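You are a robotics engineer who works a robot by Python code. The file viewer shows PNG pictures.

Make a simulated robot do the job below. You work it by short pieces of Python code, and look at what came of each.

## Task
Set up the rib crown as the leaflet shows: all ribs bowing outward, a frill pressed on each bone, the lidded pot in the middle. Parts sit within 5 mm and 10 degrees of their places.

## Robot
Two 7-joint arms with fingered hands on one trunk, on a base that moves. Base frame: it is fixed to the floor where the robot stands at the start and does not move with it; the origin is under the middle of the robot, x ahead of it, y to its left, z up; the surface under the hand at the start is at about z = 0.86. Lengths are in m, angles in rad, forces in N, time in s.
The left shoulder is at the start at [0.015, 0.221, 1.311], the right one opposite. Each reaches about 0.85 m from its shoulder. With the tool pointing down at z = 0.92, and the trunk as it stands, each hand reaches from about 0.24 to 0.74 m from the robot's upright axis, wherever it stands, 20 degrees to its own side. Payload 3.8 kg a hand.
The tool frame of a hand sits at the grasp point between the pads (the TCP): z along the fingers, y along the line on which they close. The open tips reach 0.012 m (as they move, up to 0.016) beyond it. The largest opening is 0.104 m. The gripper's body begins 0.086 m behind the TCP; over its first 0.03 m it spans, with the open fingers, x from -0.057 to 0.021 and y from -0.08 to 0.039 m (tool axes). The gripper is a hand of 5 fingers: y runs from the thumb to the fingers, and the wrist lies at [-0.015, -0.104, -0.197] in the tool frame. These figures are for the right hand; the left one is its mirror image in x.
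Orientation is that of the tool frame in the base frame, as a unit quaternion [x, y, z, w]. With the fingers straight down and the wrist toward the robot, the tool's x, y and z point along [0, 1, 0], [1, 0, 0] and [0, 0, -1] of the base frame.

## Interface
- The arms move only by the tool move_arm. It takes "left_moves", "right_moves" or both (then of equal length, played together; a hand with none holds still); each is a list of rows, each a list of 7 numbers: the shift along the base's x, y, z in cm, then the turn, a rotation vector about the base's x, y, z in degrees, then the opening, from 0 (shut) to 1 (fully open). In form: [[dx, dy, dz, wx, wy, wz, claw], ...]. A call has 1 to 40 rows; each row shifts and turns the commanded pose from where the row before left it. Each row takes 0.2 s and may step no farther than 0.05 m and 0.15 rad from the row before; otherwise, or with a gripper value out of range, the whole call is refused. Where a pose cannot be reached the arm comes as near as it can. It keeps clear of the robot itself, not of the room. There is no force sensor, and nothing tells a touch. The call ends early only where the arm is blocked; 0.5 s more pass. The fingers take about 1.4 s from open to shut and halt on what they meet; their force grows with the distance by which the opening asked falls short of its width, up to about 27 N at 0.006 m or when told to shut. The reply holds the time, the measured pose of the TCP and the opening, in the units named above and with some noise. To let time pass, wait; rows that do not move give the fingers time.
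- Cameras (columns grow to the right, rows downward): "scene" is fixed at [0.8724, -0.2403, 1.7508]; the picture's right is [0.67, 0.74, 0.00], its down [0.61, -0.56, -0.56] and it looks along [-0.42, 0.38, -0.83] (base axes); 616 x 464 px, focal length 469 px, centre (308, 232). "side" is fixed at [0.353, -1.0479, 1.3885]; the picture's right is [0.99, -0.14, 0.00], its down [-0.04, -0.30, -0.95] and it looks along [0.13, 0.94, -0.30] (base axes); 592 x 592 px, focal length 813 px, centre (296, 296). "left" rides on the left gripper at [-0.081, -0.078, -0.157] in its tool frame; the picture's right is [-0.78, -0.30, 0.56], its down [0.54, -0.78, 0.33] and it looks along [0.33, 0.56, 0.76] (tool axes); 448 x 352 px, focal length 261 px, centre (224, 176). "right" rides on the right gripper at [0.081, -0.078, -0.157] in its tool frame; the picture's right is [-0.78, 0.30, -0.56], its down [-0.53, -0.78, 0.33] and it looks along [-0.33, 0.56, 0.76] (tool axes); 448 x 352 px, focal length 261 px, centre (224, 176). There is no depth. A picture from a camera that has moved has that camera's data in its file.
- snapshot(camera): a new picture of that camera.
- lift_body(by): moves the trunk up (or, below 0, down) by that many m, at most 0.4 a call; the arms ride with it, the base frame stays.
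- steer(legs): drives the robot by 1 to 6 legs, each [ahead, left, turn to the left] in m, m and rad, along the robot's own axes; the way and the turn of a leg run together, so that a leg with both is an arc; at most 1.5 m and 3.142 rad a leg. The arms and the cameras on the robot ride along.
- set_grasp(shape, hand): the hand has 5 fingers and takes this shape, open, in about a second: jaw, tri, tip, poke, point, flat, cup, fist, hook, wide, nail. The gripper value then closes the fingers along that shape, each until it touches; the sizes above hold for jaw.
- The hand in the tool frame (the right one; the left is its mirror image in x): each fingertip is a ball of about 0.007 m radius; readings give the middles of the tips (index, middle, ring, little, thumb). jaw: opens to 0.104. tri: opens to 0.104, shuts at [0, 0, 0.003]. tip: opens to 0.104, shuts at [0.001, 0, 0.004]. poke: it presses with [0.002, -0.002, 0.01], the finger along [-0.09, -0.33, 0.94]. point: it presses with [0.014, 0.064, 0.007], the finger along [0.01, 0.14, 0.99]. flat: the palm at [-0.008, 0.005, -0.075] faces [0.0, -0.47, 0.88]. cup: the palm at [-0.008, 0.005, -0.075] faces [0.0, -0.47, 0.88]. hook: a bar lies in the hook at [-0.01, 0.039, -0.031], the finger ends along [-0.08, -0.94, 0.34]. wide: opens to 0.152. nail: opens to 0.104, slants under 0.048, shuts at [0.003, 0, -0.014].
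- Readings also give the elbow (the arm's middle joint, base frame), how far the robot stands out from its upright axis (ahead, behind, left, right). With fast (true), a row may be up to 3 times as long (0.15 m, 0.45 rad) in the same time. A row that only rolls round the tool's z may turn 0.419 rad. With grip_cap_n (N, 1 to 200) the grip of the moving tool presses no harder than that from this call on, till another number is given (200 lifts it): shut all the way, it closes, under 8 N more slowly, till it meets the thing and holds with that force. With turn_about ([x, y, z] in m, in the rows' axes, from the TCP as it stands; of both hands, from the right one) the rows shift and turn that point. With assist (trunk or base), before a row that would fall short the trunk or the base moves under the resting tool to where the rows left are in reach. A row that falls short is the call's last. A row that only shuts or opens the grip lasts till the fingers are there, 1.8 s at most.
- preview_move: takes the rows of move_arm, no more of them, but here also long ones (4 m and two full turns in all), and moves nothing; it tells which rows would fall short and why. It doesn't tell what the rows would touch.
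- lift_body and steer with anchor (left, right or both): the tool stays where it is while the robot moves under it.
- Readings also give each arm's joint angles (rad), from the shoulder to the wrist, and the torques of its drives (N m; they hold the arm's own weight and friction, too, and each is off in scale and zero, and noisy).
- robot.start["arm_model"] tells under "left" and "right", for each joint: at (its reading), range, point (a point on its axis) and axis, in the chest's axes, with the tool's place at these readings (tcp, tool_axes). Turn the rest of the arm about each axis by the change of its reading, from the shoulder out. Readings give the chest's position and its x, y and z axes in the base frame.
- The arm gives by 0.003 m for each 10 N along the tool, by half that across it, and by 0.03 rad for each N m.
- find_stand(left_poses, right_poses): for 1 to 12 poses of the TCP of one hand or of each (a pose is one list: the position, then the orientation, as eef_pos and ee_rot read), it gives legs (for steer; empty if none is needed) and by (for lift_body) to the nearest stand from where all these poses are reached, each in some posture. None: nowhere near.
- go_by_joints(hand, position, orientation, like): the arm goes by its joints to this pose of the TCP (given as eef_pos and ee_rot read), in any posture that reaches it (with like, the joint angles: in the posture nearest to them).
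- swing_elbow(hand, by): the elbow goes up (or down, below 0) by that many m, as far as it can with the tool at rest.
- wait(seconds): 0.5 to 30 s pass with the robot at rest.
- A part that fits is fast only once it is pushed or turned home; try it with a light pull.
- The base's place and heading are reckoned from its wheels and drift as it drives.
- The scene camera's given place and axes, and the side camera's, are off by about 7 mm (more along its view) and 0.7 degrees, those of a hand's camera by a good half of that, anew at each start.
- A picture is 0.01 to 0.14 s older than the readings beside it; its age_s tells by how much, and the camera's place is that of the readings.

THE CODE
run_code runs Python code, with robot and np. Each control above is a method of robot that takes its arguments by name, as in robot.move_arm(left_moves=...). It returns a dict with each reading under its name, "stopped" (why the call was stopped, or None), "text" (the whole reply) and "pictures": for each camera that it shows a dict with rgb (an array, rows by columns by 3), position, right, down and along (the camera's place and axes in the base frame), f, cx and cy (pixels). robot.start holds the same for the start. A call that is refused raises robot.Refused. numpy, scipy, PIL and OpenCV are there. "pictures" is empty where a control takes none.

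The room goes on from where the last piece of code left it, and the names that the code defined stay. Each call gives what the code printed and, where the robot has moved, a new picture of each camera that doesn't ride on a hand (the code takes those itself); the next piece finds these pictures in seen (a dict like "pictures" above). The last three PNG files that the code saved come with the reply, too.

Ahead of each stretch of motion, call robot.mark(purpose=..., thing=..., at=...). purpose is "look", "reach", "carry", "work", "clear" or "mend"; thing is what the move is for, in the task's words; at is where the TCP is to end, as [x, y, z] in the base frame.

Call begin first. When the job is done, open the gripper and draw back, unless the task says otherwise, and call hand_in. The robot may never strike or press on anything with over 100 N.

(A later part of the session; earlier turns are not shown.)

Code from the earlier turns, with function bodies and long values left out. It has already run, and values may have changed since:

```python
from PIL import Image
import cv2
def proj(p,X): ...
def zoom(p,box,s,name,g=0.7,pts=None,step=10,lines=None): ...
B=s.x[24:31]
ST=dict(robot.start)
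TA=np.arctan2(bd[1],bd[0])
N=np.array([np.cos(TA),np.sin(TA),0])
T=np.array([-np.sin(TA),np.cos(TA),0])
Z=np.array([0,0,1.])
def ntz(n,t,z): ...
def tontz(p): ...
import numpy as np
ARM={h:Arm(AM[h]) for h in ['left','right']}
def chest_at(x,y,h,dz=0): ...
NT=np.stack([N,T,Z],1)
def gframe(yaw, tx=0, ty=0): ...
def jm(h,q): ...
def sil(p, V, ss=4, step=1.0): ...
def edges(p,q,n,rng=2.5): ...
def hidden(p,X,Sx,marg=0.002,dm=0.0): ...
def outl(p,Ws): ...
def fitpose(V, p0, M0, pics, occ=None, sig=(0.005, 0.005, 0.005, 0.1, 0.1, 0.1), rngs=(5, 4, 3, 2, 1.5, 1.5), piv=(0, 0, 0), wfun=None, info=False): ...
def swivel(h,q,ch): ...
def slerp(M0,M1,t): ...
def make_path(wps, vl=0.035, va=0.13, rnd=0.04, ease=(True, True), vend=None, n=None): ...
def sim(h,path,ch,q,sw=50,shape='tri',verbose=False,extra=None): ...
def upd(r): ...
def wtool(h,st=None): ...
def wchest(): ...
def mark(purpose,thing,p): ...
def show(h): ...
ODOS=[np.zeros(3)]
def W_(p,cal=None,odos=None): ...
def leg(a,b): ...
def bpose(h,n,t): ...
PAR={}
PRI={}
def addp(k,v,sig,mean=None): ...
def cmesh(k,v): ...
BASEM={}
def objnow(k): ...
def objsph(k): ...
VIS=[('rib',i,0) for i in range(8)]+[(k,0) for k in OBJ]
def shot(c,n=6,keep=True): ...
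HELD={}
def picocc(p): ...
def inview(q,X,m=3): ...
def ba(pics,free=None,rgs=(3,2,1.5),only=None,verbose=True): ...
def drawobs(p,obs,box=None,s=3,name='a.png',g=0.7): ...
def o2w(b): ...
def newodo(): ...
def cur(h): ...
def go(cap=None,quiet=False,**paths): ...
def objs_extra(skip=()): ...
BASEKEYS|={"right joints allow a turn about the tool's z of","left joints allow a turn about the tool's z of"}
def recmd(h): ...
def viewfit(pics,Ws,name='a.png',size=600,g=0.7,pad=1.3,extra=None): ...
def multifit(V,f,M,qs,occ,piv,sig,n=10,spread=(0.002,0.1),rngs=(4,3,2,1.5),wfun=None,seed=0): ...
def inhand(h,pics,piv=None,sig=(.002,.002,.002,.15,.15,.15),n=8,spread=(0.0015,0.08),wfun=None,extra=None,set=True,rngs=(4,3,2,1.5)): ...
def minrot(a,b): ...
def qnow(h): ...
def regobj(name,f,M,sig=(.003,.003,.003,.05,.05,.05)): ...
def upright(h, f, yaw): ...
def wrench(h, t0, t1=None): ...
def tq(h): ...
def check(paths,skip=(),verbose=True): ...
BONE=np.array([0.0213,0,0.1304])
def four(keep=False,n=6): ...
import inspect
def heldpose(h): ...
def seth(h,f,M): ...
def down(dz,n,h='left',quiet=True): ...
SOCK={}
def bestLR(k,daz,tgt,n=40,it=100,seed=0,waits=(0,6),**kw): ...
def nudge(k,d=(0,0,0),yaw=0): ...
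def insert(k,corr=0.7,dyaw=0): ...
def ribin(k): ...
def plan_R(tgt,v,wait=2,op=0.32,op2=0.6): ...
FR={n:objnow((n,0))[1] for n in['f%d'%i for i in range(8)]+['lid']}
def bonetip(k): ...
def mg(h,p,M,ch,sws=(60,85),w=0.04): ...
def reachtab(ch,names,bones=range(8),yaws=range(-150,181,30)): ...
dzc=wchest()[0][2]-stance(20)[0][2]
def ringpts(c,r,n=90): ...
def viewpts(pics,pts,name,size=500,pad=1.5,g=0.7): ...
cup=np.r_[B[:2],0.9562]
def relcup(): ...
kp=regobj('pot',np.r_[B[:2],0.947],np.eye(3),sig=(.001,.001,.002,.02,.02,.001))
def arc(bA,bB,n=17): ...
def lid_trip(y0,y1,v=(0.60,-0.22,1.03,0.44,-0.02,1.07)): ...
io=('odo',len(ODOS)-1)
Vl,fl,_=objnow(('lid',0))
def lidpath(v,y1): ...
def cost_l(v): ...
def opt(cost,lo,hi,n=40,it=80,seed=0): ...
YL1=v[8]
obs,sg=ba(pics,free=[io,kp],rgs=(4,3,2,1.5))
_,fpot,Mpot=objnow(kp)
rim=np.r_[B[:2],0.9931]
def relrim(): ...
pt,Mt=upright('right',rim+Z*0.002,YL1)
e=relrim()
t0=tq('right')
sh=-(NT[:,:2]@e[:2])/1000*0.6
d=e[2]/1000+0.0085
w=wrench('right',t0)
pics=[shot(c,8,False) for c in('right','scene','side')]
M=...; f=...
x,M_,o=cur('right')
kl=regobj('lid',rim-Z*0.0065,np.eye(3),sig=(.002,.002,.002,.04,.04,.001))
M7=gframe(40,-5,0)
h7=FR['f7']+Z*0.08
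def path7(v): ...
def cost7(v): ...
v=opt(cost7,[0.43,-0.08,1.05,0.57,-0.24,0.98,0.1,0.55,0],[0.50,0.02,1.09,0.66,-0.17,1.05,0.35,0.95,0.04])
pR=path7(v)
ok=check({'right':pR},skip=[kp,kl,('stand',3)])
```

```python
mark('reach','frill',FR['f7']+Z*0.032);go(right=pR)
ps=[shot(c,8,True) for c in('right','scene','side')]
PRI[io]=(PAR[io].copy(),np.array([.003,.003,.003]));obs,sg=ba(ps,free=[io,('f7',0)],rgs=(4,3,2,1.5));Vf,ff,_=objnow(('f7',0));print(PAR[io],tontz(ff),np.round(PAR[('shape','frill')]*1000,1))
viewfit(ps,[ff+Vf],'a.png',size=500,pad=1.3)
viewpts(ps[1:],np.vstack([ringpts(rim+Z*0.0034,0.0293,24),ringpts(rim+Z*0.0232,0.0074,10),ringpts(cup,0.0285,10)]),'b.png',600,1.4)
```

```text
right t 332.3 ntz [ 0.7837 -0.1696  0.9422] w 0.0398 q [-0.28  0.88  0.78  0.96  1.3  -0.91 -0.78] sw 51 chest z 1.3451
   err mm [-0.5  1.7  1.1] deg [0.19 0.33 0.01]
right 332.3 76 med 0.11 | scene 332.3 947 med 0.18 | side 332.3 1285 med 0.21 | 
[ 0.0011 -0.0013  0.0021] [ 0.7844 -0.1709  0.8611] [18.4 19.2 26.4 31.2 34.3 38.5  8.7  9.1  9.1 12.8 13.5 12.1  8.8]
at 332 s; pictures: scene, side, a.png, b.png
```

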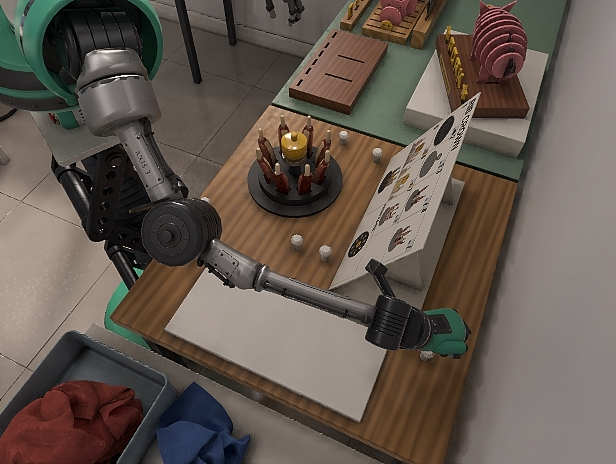

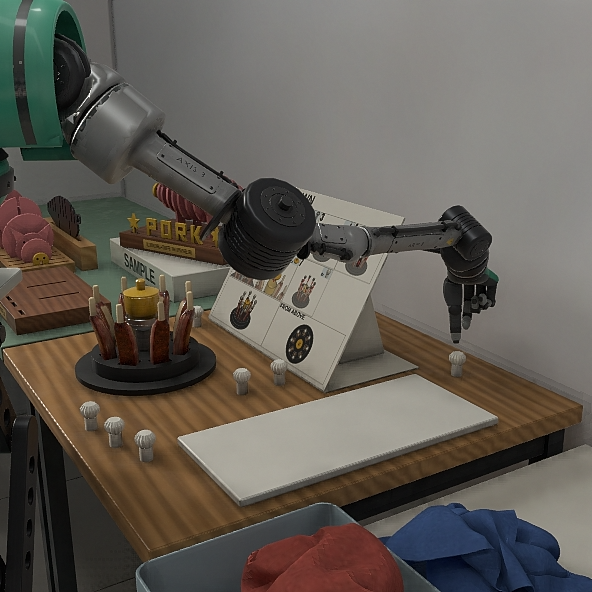

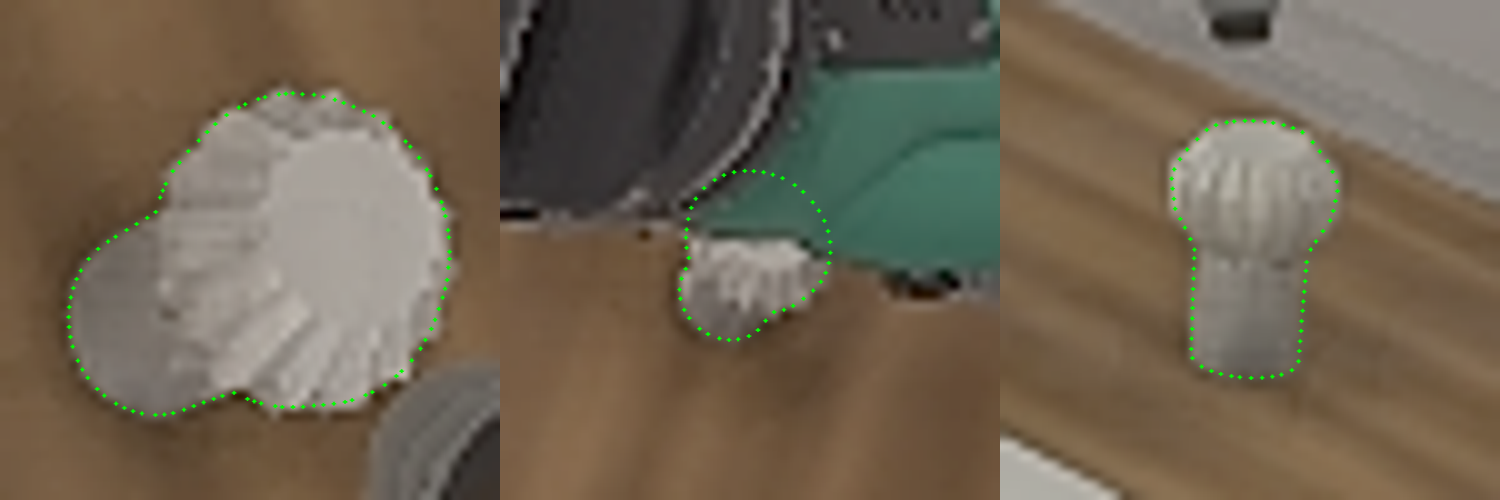

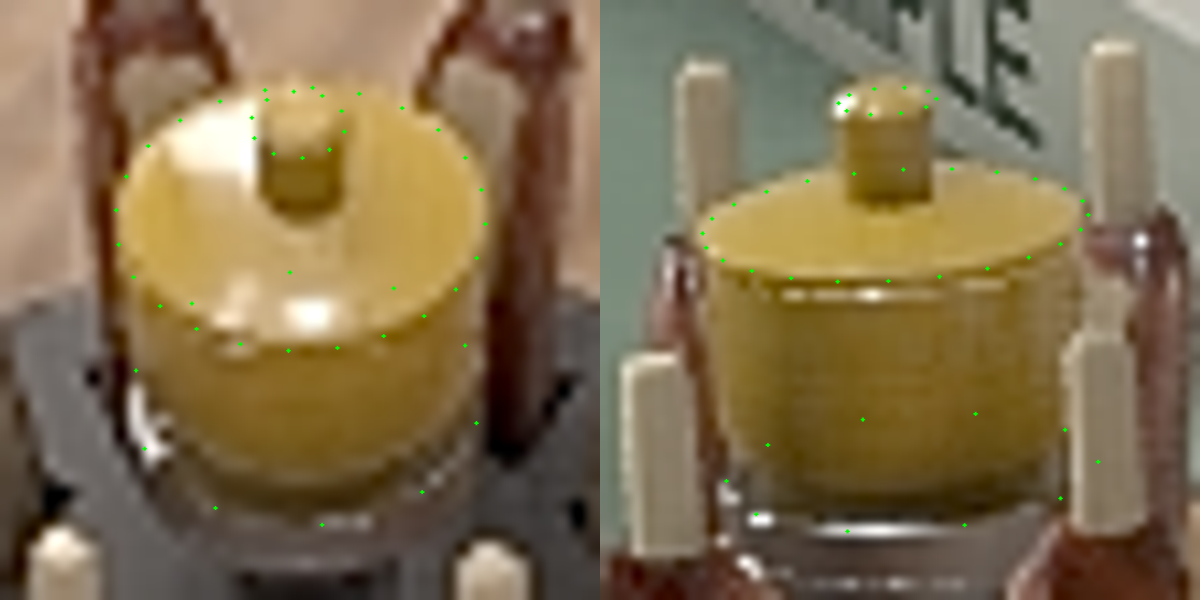

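```python
GF=0.175;ZH=0.030
def frill_grasp(p,Mg): return p+Z*ZH-Mg[:,2]*0.0035-Mg[:,1]*0.0005
def frill_meas(h,cams=None,show_=True,name='b.png',sig=(.002,.002,.002,.1,.1,.001),extra=None,pts=None,wfun=None,pad=1.5):
    pics=[shot(c,8,False) for c in cams or(h,'scene','side')];f,M=inhand(h,pics,piv=[0,0,ZH],sig=sig,rngs=(3,2,1.5),spread=(0.001,0.05),extra=extra,wfun=wfun)
    if show_: viewfit(pics,[f+Vf@M.T],name,size=500,pad=pad,extra=pts)
    return f,M,pics
def pick_frill(h,n,Mg,op=0.40,lift=0.035):
    p=objnow((n,0))[1];c=frill_grasp(p,Mg);recmd(h);mark('reach','frill',c)
    go(**{h:make_path([cur(h),(c+Z*0.02,Mg,op),(c,Mg,op)],vl=0.022,rnd=0.008)},quiet=True)
    x,Mt=wtool(h);g=Mt.T@(p+Z*ZH-x)*1000;print('head in tool',np.round(g,1));assert abs(g[0])<3 and abs(g[1])<3.5 and 0<g[2]<7
    go(**{h:[(c,Mg,GF)]},cap=200,quiet=True);print(ST[h+'_grip_width'],ST[h+'_fingertips'])
    HELD[h]=('frill',Mt.T@(np.r_[(x+Mt@[0,0.0005,0.0035])[:2],p[2]]*0.7+p*0.3-x),Mt.T);VIS.remove((n,0))
    if lift:
        mark('carry','frill',c+Z*lift);go(**{h:make_path([(c,Mg,GF),(c+Z*lift,Mg,GF)],vl=0.02)},quiet=True);print(ST[h+'_grip_width'],ST[h+'_fingertips'])
pick_frill('right','f7',M7);f,M,pics=frill_meas('right');print(tontz(f),M[:,2]@NT)
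```

```text
head in tool [-0.1  0.4  3.6]
0.0203 [[0.0073, 0.0134, 0.003], [-0.0092, 0.0178, 0.0043], [-0.0256, -0.0072, -0.0607], [-0.0363, -0.0073, -0.0662], [0.0013, -0.016, 0.0021]]
0.0198 [[0.0073, 0.0134, 0.003], [-0.0092, 0.0178, 0.0043], [-0.0249, -0.0044, -0.066], [-0.0369, -0.006, -0.0699], [-0.0002, -0.0177, 0.0011]]
in right origin [-1.1 -0.3 32.6] axis [-0.032  0.069 -0.997] [('right', 46, 0.08), ('scene', 0, 0), ('side', 37, 0.14)] [0.4 0.4 0.4] [1.1 1.  0.1] [0.54, 0.54, 0.53, 0.53, 0.53]
[ 0.7855 -0.1708  0.8971] [-0.0016 -0.0288  0.9996]
at 336 s; pictures: scene, side, b.png
```

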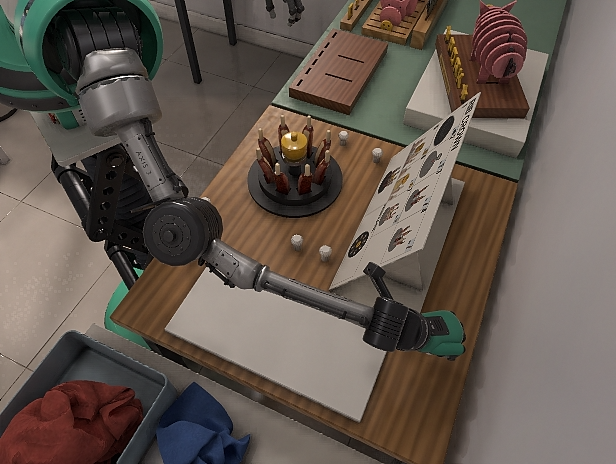

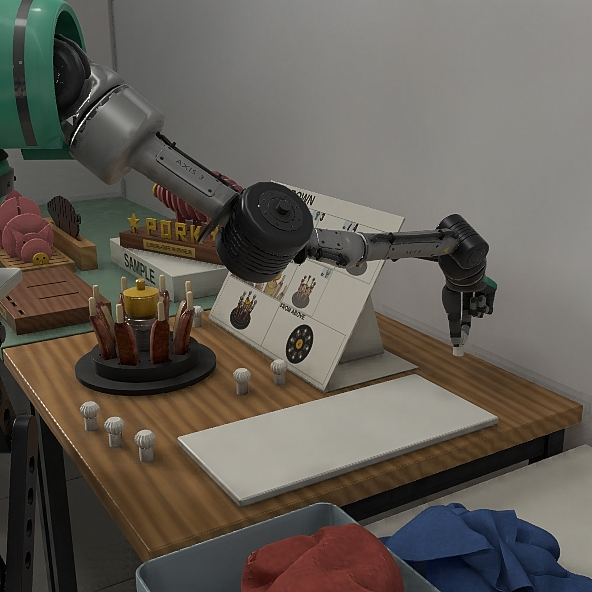

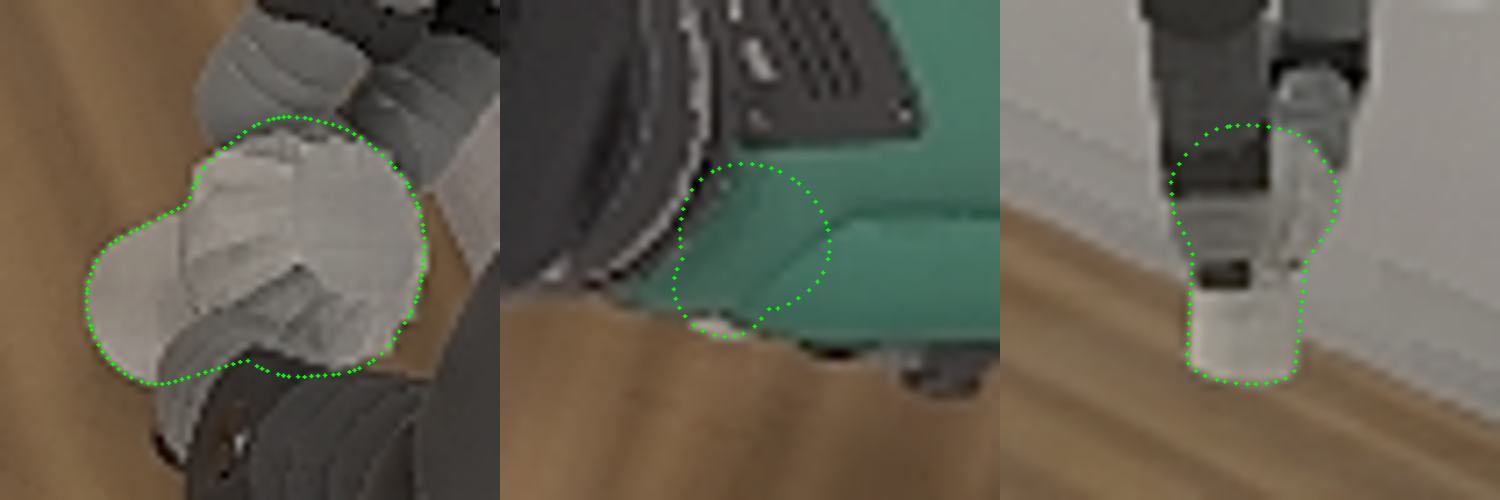

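```python
bB=o2w(np.array(ST['robot x, y, heading']));bA=bpose(20,-0.054,0.003);print(leg(bB,bA))
for pa,ya in(((0.58,-0.22,1.02),40),((0.58,-0.22,1.02),55),((0.54,-0.2,1.04),45),((0.61,-0.25,1.0),40)):
    x,M_,o=cur('right');an=(ntz(*pa),gframe(ya));p=make_path([(x,M_,o),(x+Z*0.03-N*0.03-T*0.015,M_,o),(*an,o)],vl=0.04,rnd=0.03)
    qs,w=sim('right',p,wchest(),qnow('right'),None,extra=objs_extra());q=qs[-1];m=9
    for b in arc(bB,bA): q,e=ARM['right'].ik(*an,chest_at(*b,dzc),q);m=min(m,jm('right',q))
    print(pa,ya,w,np.round(qs[-1],2),'->',np.round(q,2),round(swivel('right',q,chest_at(*bA,dzc))),round(m,2))
```

```text
[-0.004711252160543639, 0.05454074096626963, -0.7036917298743421]
(0.58, -0.22, 1.02) 40 {'jm': (0.249, 8), '-err': (-0.0, 8), '-dq': (-0.198, 2)} [-0.9   0.35  1.24  1.99  1.23 -1.16 -0.43] -> [ 0.36  0.98 -0.22  1.47  1.22 -1.07 -0.36] 60 0.25
(0.58, -0.22, 1.02) 55 {'jm': (0.267, 8), '-err': (-0.0, 8), '-dq': (-0.176, 2)} [-0.88  0.42  1.25  1.88  1.4  -1.25 -0.74] -> [ 0.47  0.96 -0.27  1.32  1.39 -1.17 -0.73] 58 0.27
(0.54, -0.2, 1.04) 45 {'leaflet': (0.039, 4), 'jm': (0.203, 9), '-err': (-0.0, 9), '-dq': (-0.204, 2)} [-0.95  0.27  1.27  2.15  1.28 -1.21 -0.44] -> [ 0.25  1.12 -0.2   1.66  1.32 -1.03 -0.31] 68 0.21
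(0.61, -0.25, 1.0) 40 {'jm': (0.288, 7), '-err': (-0.0, 7), '-dq': (-0.185, 2)} [-0.86  0.42  1.23  1.79  1.28 -1.13 -0.55] -> [ 0.47  0.9  -0.21  1.23  1.22 -1.09 -0.56] 54 0.29
at 336 s; pictures: none, as the robot has not moved
```

```python
x,M_,o=cur('right');an=(ntz(0.58,-0.22,1.02),gframe(45));pR=make_path([(x,M_,o),(x+Z*0.03-N*0.03-T*0.015,M_,o),(*an,o)],vl=0.04,rnd=0.03)
if check({'right':pR}):
    mark('carry','frill',bonetip(0)+Z*0.015);go(right=pR)
    r=upd(robot.steer(legs=[leg(bB,bA)],anchor='right'));print({k:v for k,v in r.items() if k not in BASEKEYS},r['stopped']);newodo();io=('odo',len(ODOS)-1)
    for h in ARM: recmd(h);show(h)
    ps=four(True,8);obs,sg=ba(ps[:2],free=[io],rgs=(6,4,3,2,1.5));print(PAR[io],sg[io])
    b=o2w(np.array(ST['robot x, y, heading']));print(tontz(np.r_[b[:2],0]),np.degrees(b[2]-TA),ST['right_fingertips'])
    f,M,pics=frill_meas('right');print(tontz(f),M[:,2]@NT)
    drawobs(ps[1],obs,s=2.5,name='a.png')
```

```text
right 9 {'jm': (0.254, 8)} [-0.9   0.37  1.24  1.95  1.29 -1.18 -0.53] 59
  held clear [0.039 0.07  0.075 0.091 0.102]
  hands apart min 0.469 at 8
right t 338.6 ntz [ 0.5796 -0.2197  1.0197] w 0.0194 q [-0.84  0.35  1.25  1.96  1.25 -1.23 -0.55] sw 56 chest z 1.3446
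   err mm [-0.4  0.3 -0.3] deg [-0.07 -0.51  0.04]
{} None
left t 345.4 ntz [0.4134 0.2948 1.0415] w 0.043 q [ 1.36  0.74 -1.57  1.41  1.81 -0.85 -0.63] sw 90 chest z 1.3465
right t 345.4 ntz [ 0.579  -0.225   1.0191] w 0.0192 q [ 0.38  0.9  -0.14  1.4   1.2  -1.15 -0.52] sw 53 chest z 1.3465
right 345.4 187 med 0.68 | left 345.4 934 med 0.50 | 
[-0.0003  0.0007 -0.0055] [0.0001 0.0002 0.0005]
[-0.054   0.0031  0.    ] 19.607177040726537 [[0.0088, 0.0143, 0.004], [-0.0086, 0.0184, 0.0036], [-0.0256, -0.0047, -0.0636], [-0.0376, -0.0066, -0.0689], [-0.0004, -0.0185, 0.0034]]
in right origin [-3.1 -0.1 32.7] axis [-0.017  0.062 -0.998] [('right', 22, 0.44), ('scene', 9, 0.16), ('side', 51, 0.08)] [0.3 0.5 0.3] [1.4 1.  0.1] [0.45, 0.45, 0.45, 0.45, 0.45]
[ 0.5791 -0.2294  0.9864] [0.0524 0.0364 0.998 ]
at 345 s; pictures: scene, side, b.png, a.png
```

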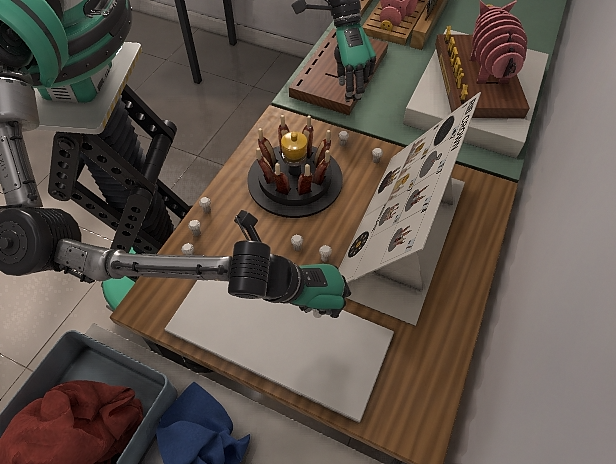

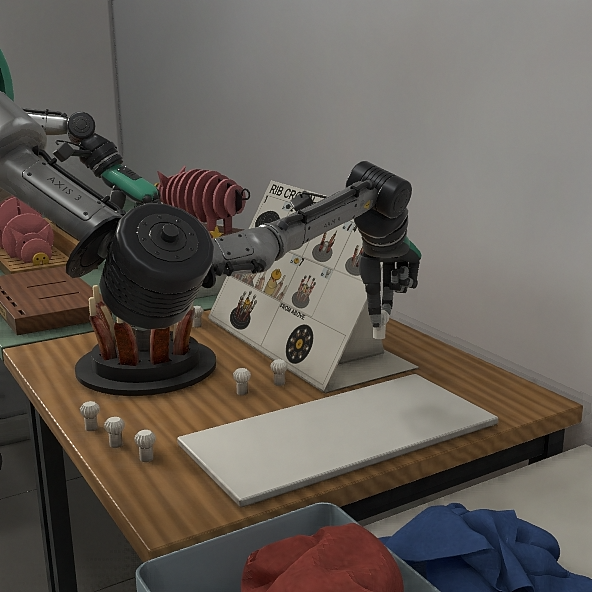

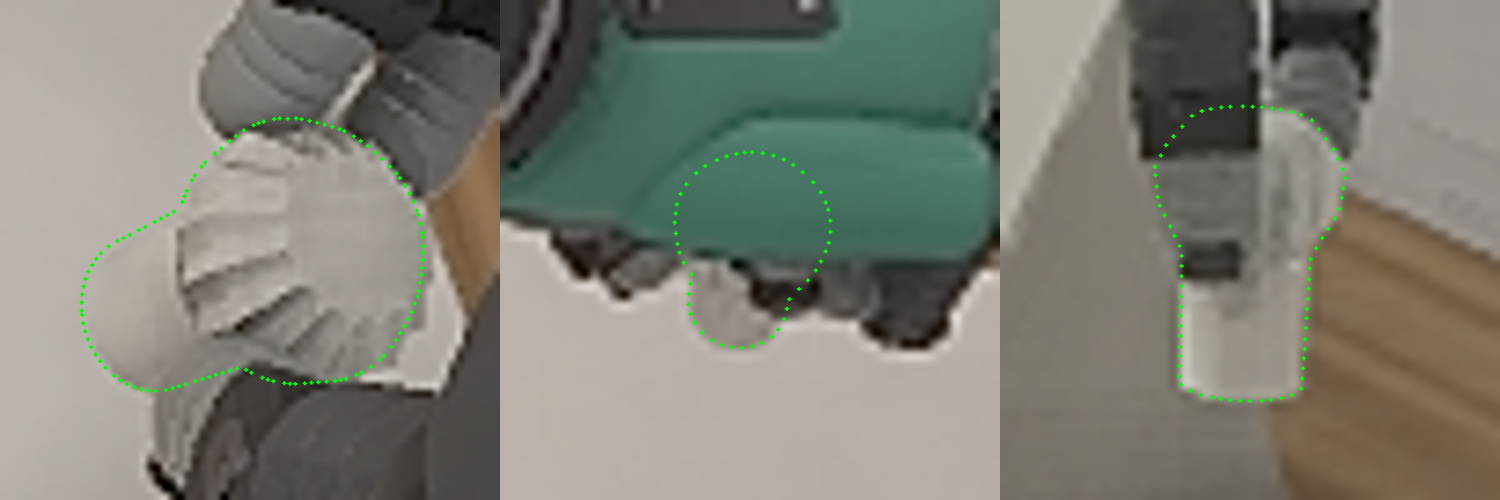

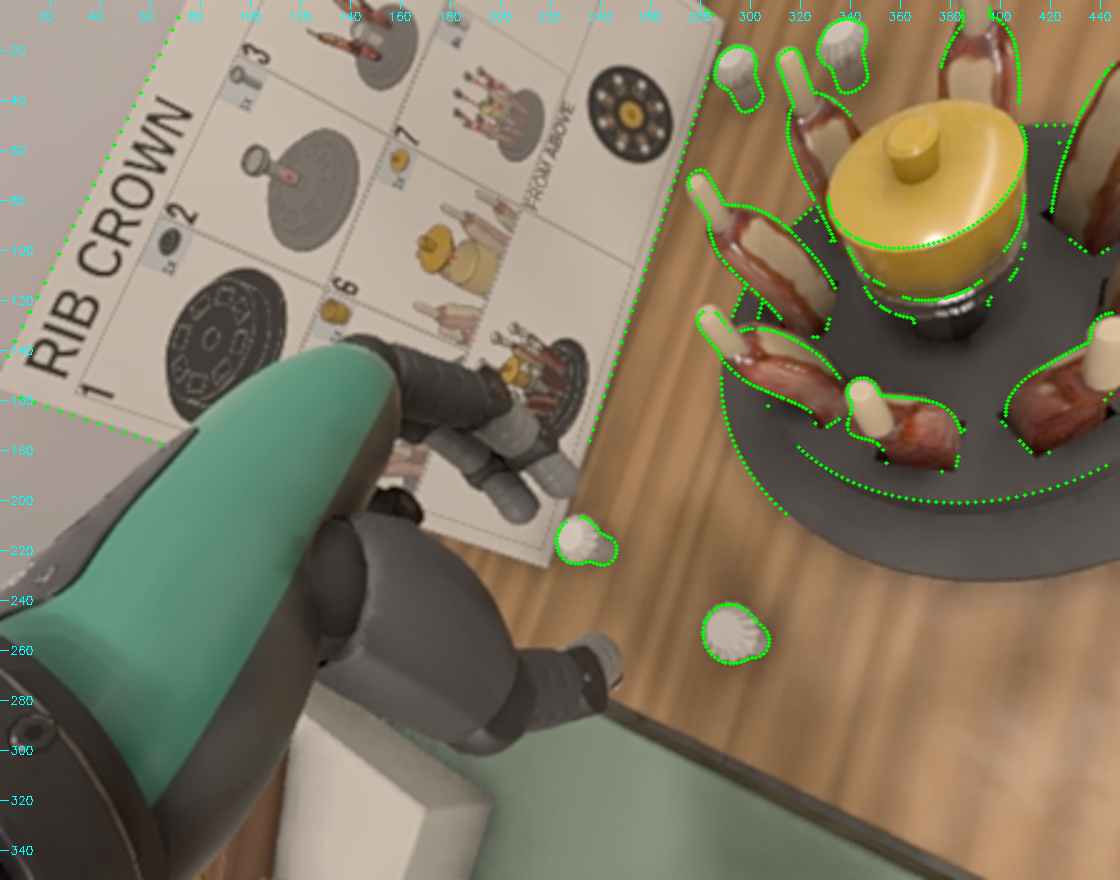

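```python
def ribpose(k): _,f_,M_=objnow(SOCK[k]);return f_,M_
def tipof(k): f_,M_=ribpose(k);return f_+M_@BONE
def localize(p,k,occ,zmin=0.088):
    # shift the picture's centre so that the bone's model lies on the real bone
    q=W_(p);f_,M_=ribpose(k);RVn=cmesh('rib',PAR['ribshape']);Wd=f_+RVn@M_.T;kk=1 if p['cam'] in('scene','side') else 1.5;d=np.zeros(2);n_=0
    for rg in(3,2,1.5):
        q2={**q,'cx':q['cx']+d[0],'cy':q['cy']+d[1]};idx,n=sil(q2,Wd,step=0.7)
        if len(idx)==0: break
        X=Wd.reshape(-1,3)[idx];e,w=edges(q2,proj(q2,X),n,rg*kk);zz=RVn.reshape(-1,3)[idx,2];w=w*~hidden(q2,X,occ,0.001)*np.where(zz>0.1005,1,np.where(zz>zmin,0.4,0));n_=int((w>0).sum())
        r=((e-proj(q2,X))*n).sum(1);dd=np.zeros(2)
        for _ in range(5):
            ww=w**2/(1+((r-n@dd)/(0.5*kk))**2)/0.25/kk**2;dd=np.linalg.solve(n.T@(n*ww[:,None])+np.eye(2)/(1.0*kk)**2,n.T@(ww*r)-d/(1.0*kk)**2)
        d=d+dd
    return {**q,'cx':q['cx']+d[0],'cy':q['cy']+d[1]},np.round(d,1),n_
def sleeveS(f,M): return np.c_[f+np.outer([0.006,0.014,0.022,0.030],M[:,2]),[0.009,0.009,0.011,0.0135]]
def rel_meas(h,k,cams=('right','left','scene','side'),refit=True,sig=(.0015,.0015,.0015,.06,.06,.001),name='a.png'):
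    pics=[shot(c,8,False) for c in cams];f,M=heldpose(h);t_=tipof(k)
    others=np.vstack([objsph(j) for j in VIS if j[-1]>0 and j!=SOCK[k]]);oc=np.vstack([picocc({**pics[0],'held':{}}),others])
    pics=[p for p in pics if inview(W_(p),np.array([t_,f])).all() and not hidden(W_(p),np.array([t_-Z*0.008,f+Z*0.005]),oc,0.0).all()]
    if refit:
        f_,M_=ribpose(k);RVn=cmesh('rib',PAR['ribshape'])
        f2,M2=fitpose(RVn,f_,M_,[W_(p) for p in pics],np.vstack([oc,sleeveS(f,M)]),sig=(.0007,.0007,.0005,.015,.015,.02),rngs=(2.5,2,1.5),wfun=lambda p,v:np.where(v[:,2]>0.1005,1.5,np.where(v[:,2]>0.04,0.5,0)))
        print('tip moved',np.round((f2+M2@BONE-t_)@NT*1000,1));BASEM[SOCK[k]]=M2;PAR[SOCK[k]]=np.r_[f2,0,0,0];t_=tipof(k)
    L=[localize(p,k,np.vstack([oc,sleeveS(f,M)])) for p in pics];print([(l[0]['cam'],l[1].tolist(),l[2]) for l in L]);qs=[l[0] for l in L]
    f,M,st_,sg,sc_=multifit(Vf,f,M,qs,oc,[0,0,ZH],sig,8,(0.001,0.04),(3,2,1.5),lambda p,v:np.where(v[:,2]<0.019,1.3,0.6));seth(h,f,M)
    print(st_,np.round(sg[:3]*1000,1),sc_,'in hand',np.round(HELD[h][1]*1000,1));print('frill foot rel tip',np.round((f-t_)@NT*1000,1),'axis',np.round(M[:,2]@NT,3),'bone axis',np.round(ribpose(k)[1][:,2]@NT,3))
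    ims=[];f_,M_=ribpose(k);Wd=[f+Vf@M.T,f_+cmesh('rib',PAR['ribshape'])[-50:]@M_.T];c3=t_+Z*0.004
    for q in qs:
        c=proj(q,c3[None])[0];r=int(max(14,0.036*q['f']/((c3-q['position'])@q['along'])));box=(int(c[0])-r,int(c[1])-r,int(c[0])+r,int(c[1])+r)
        ims.append(cv2.resize(zoom(q,box,420/(2*r),None,0.75,pts=outl(q,Wd)[::2],step=0),(420,420)))
    Image.fromarray(np.hstack(ims)).save(name);return f,M
def carry_frill(h,k,yaw,via=None,hov=0.007,zf=1.045):
    x,M_,o=cur(h);f0_=heldpose(h)[0];t_=tipof(k);pe,Me=upright(h,t_+Z*hov,yaw);dz=pe-(t_+Z*hov)
    top=np.r_[t_[:2],zf-0.005]+dz;d=(f0_-t_)*[1,1,0];L=np.linalg.norm(d);a=np.r_[(t_+d/L*min(0.085,L*0.55))[:2],zf]+dz
    W=[(x,M_,o)]+([(np.r_[(x*0.92+a*0.08)[:2],x[2]*0.45+a[2]*0.55],slerp(M_,Me,0.2),o)] if x[2]<0.99 else[])+([(via,slerp(M_,Me,0.5),o)] if via is not None else[])+[(a,slerp(M_,Me,0.8),o),(top,Me,o),(pe,Me,o)]
    return make_path(W,vl=0.04,va=0.135,rnd=0.022)
pR=carry_frill('right',0,60,via=ntz(0.51,-0.08,1.065))
if check({'right':pR},skip=[SOCK[0]]):
    go(right=pR);print(ST['right_fingertips']);f,M=rel_meas('right',0)
```

```text
right 14 {'jm': (0.663, 8)} [ 0.59  0.44 -0.65  1.78  0.69 -1.24  0.02] 39
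  held clear [0.102 0.082 0.106 0.119 0.063 0.051 0.048]
  hands apart min 0.087 at 13
right t 348.7 ntz [0.4375 0.128  1.0435] w 0.0206 q [ 0.59  0.44 -0.65  1.78  0.7  -1.24  0.02] sw 40 chest z 1.3465
   err mm [1.  0.9 0.5] deg [ 0.47  0.05 -0.  ]
[[0.0094, 0.0147, 0.0024], [-0.0086, 0.0184, 0.0036], [-0.0246, -0.0053, -0.0649], [-0.0357, -0.0055, -0.07], [0.0001, -0.0181, 0.0021]]
tip moved [ 0.2  1.8 -0.5]
[('right', [1.3, 0.4], 94), ('left', [0.1, 0.8], 118), ('scene', [-0.2, -1.0], 36)]
[('right', 48, 0.45), ('left', 67, 0.37), ('scene', 11, 0.25)] [0.4 0.3 0.3] [0.5, 0.5, 0.49, 0.49, 0.49] in hand [-1.4 -1.5 31.7]
frill foot rel tip [-1.6 -1.1  8.9] axis [ 0.006 -0.042  0.999] bone axis [-0.014 -0.002  1.   ]
at 349 s; pictures: scene, side, a.png
```

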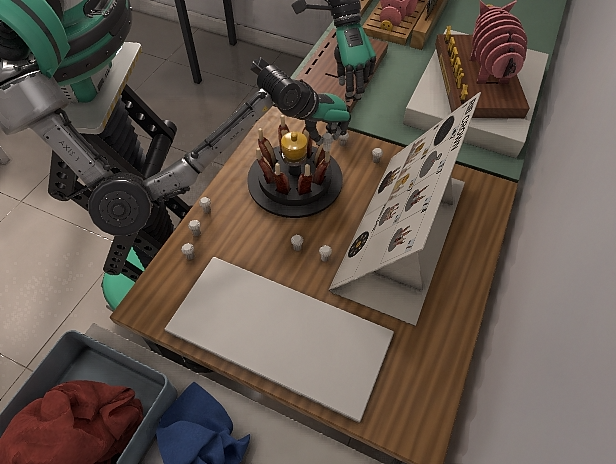

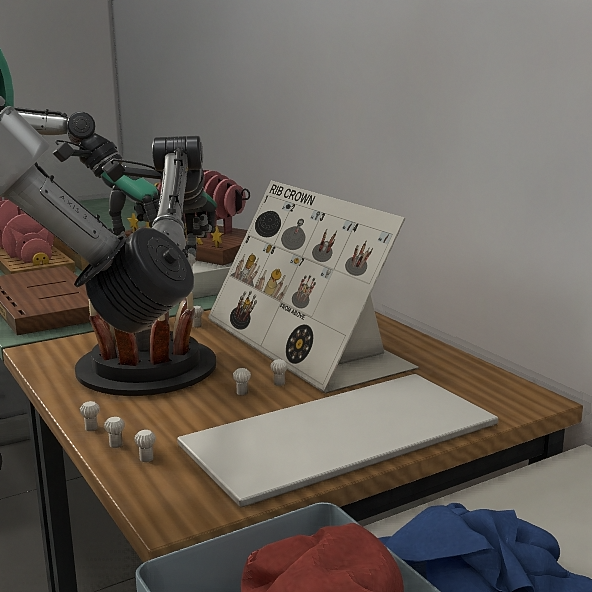

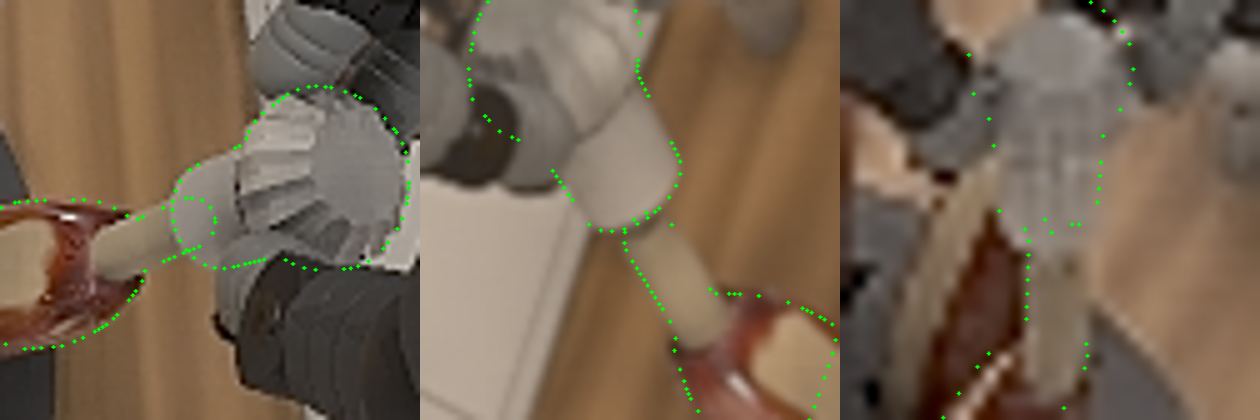

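```python
src=inspect.getsource(rel_meas).replace("pts=outl(q,Wd)[::2]","pts=outl(q,Wd)");exec(src)
def reltip(h,k): return np.round((heldpose(h)[0]-tipof(k))@NT*1000,1)
def align(h,k,dz=0.003):
    recmd(h);x,M_,o=cur(h);f,M=heldpose(h);Rr=minrot(M[:,2],ribpose(k)[1][:,2]);Mt=Rr@M_;pt=tipof(k)+Z*dz-Mt@HELD[h][1]
    go(**{h:[(x+(pt-x)*np.array([a,a,b]),slerp(M_,Mt,a),o) for a,b in((0.6,0.3),(1,0.7),(1,1))]},quiet=True);print('rel tip',reltip(h,k))
mark('work','frill',tipof(0)+Z*0.012)
align('right',0);f,M=rel_meas('right',0,refit=False)
```

```text
rel tip [-0.9 -2.   2.4]
[('right', [-0.1, 0.1], 79), ('left', [0.4, 1.0], 104), ('scene', [-0.2, -1.0], 30)]
[('right', 48, 0.57), ('left', 68, 0.36), ('scene', 13, 0.57)] [0.4 0.3 0.3] [0.48, 0.47, 0.47, 0.47, 0.47] in hand [-0.4  0.2 31. ]
frill foot rel tip [-0.8 -0.1  3.1] axis [-0.009  0.01   1.   ] bone axis [-0.014 -0.002  1.   ]
at 350 s; pictures: scene, side, a.png
```

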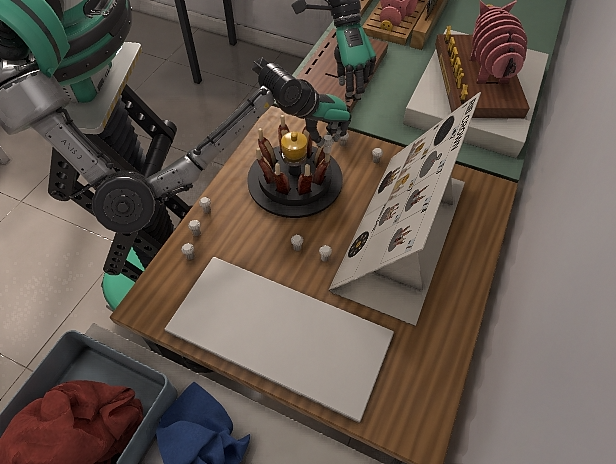

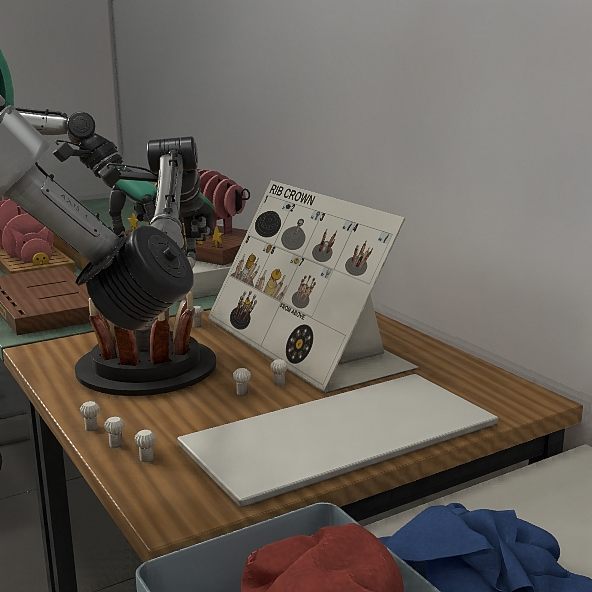

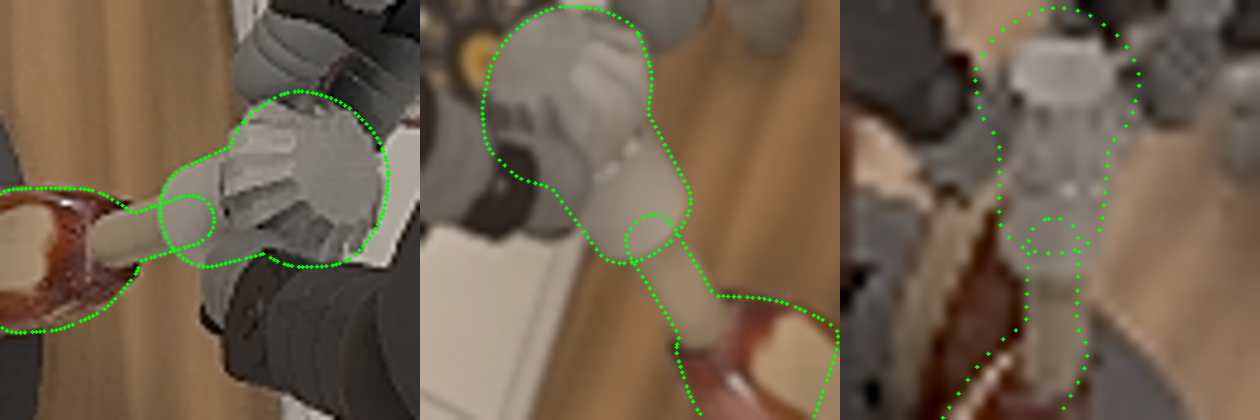

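```python
def slide(h,k,corr=0.6,d_in=0.006):
    e=reltip(h,k)/1000;x,M_,o=cur(h);sh=-(NT[:,:2]@e[:2])*corr;t0=tq(h);d=e[2]+d_in
    go(**{h:[(x+sh-Z*d*b,M_,o) for b in(0.15,0.55,1)]},quiet=True);w=wrench(h,t0);print(reltip(h,k),w,ST[h+'_fingertips']);return t0,w
t0,w=slide('right',0)
while w[0][2]>-4 and reltip('right',0)[2]>-27:
    down(0.006,2,'right');w=wrench('right',t0);print(reltip('right',0),w)
f,M=rel_meas('right',0,refit=False,cams=('right','left','scene'))
```

```text
[-0.6  0.8 -4.5] (array([2. , 4.8, 0.1]), array([-0.88,  0.37, -0.08])) [[0.0085, 0.014, 0.003], [-0.0086, 0.0184, 0.0036], [-0.025, -0.0046, -0.0646], [-0.0376, -0.0069, -0.0697], [-0.001, -0.0191, 0.0026]]
[ -1.3   1.2 -10.4] (array([1.7, 4.3, 1. ]), array([-0.94,  0.41, -0.14]))
[  0.4   0.4 -17.7] (array([-0.9, -0.2,  0.4]), array([-0.08, -0.13, -0.14]))
[  0.7   0.7 -18.6] (array([-0.6,  0.7, -4. ]), array([-0.16, -0.03, -0.14]))
[('right', [0.3, 1.0], 45), ('left', [-0.7, -0.3], 51), ('scene', [0.0, 0.0], 11)]
[('right', 51, 0.48), ('left', 62, 0.35), ('scene', 21, 0.46)] [0.3 0.3 0.3] [0.55, 0.55, 0.55, 0.55, 0.54] in hand [-0.3 -0.7 31.8]
frill foot rel tip [  0.2   0.1 -19.4] axis [-0.    -0.006  1.   ] bone axis [-0.014 -0.002  1.   ]
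at 354 s; pictures: scene, side, a.png
```

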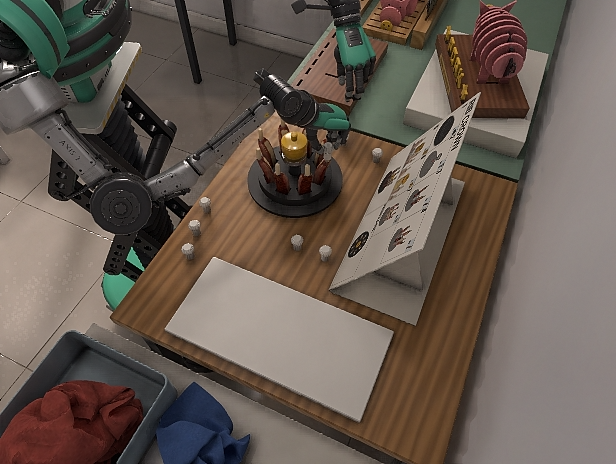

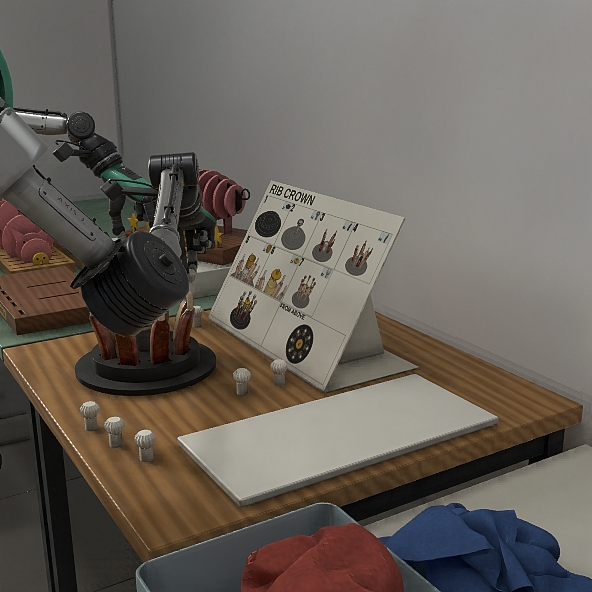

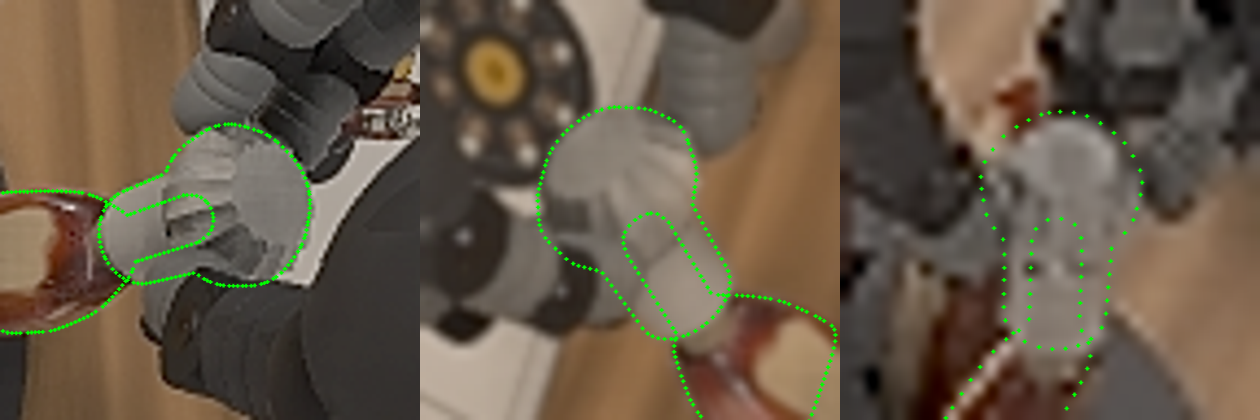

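```python
for _ in range(2):
    down(0.004,2,'right');w=wrench('right',t0);print(reltip('right',0),w,ST['right_fingertips'])
    if w[0][2]<-13: break
f,M=rel_meas('right',0,refit=False,cams=('right','left','scene'))
```

```text
[  0.4  -0.7 -21.2] (array([-4.2, -4.7, -8.8]), array([ 0.92, -0.69, -0.28])) [[0.0072, 0.0135, 0.0027], [-0.0086, 0.0184, 0.0036], [-0.0254, -0.0043, -0.0656], [-0.0365, -0.005, -0.0706], [-0.0007, -0.0176, 0.0022]]
[ -1.4  -1.2 -31.8] (array([-1.5, -0.2,  0.4]), array([ 0.03, -0.33, -0.28])) [[0.008, 0.01, 0.0021], [-0.0092, 0.0146, 0.0031], [-0.0254, -0.0043, -0.0656], [-0.0365, -0.005, -0.0706], [0.0004, -0.0117, 0.0013]]
[('right', [-0.8, 2.4], 31), ('left', [0.1, -0.3], 30), ('scene', [0.0, 0.0], 0)]
[('right', 53, 0.44), ('left', 27, 0.76), ('scene', 22, 0.31)] [0.5 0.6 0.5] [0.27, 0.24, 0.23, 0.23, 0.23] in hand [-2.8 -4.  35.8]
frill foot rel tip [ -0.6  -5.2 -35.9] axis [-0.014 -0.005  1.   ] bone axis [-0.014 -0.002  1.   ]
at 356 s; pictures: scene, side, a.png
```

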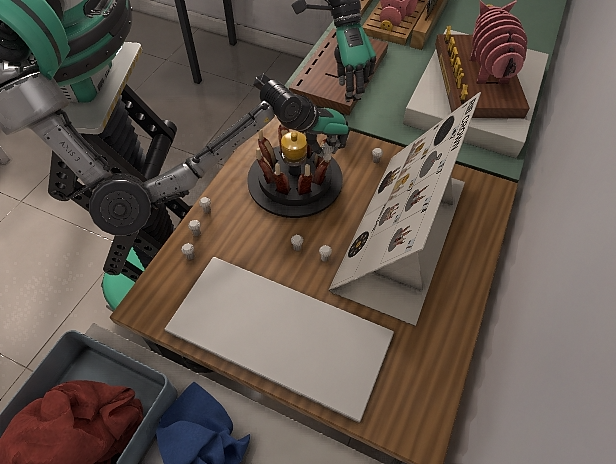

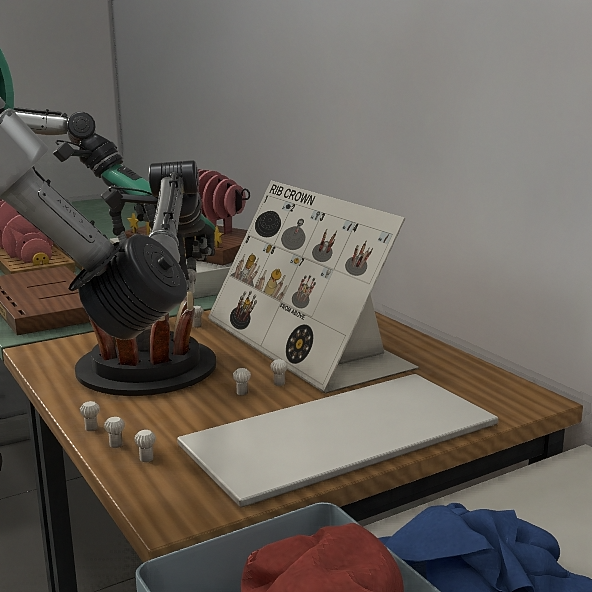

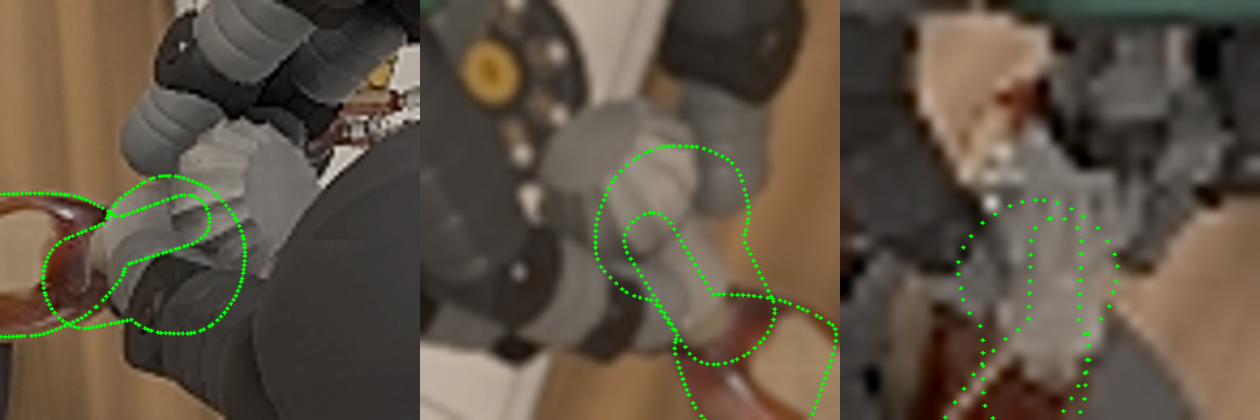

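```python
def crop_at(p,c3,rad,size=500,g=0.7,pts=None):
    q=W_(p);c=proj(q,c3[None])[0];r=int(max(14,rad*q['f']/((c3-q['position'])@q['along'])));box=(int(c[0])-r,int(c[1])-r,int(c[0])+r,int(c[1])+r)
    return cv2.resize(zoom(q,box,size/(2*r),None,g,pts=pts,step=0),(size,size))
def ribW(k): f_,M_=ribpose(k);return f_+cmesh('rib',PAR['ribshape'])@M_.T
pb=shot('left',8,False);t1=tq('right');z0=wtool('right')[0][2]
down(-0.007,3,'right');print(round((wtool('right')[0][2]-z0)*1000,1),wrench('right',t1),ST['right_fingertips'])
pa=shot('left',8,False);c3=tipof(0)-Z*0.025;pts=outl(W_(pa),[ribW(0),tipof(0)-Z*0.02+Vf])
Image.fromarray(np.hstack([crop_at(p,c3,0.06,700,pts=pts) for p in(pb,pa)])).save('a.png')
```

```text
6.9 (array([ 2.1,  3.5, -0. ]), array([-0.61,  0.42,  0.17])) [[0.0083, 0.0142, 0.004], [-0.0083, 0.0138, 0.0043], [-0.025, -0.0071, -0.0577], [-0.0368, -0.0078, -0.0637], [0.0005, -0.0166, 0.0028]]
at 357 s; pictures: scene, side, a.png
```

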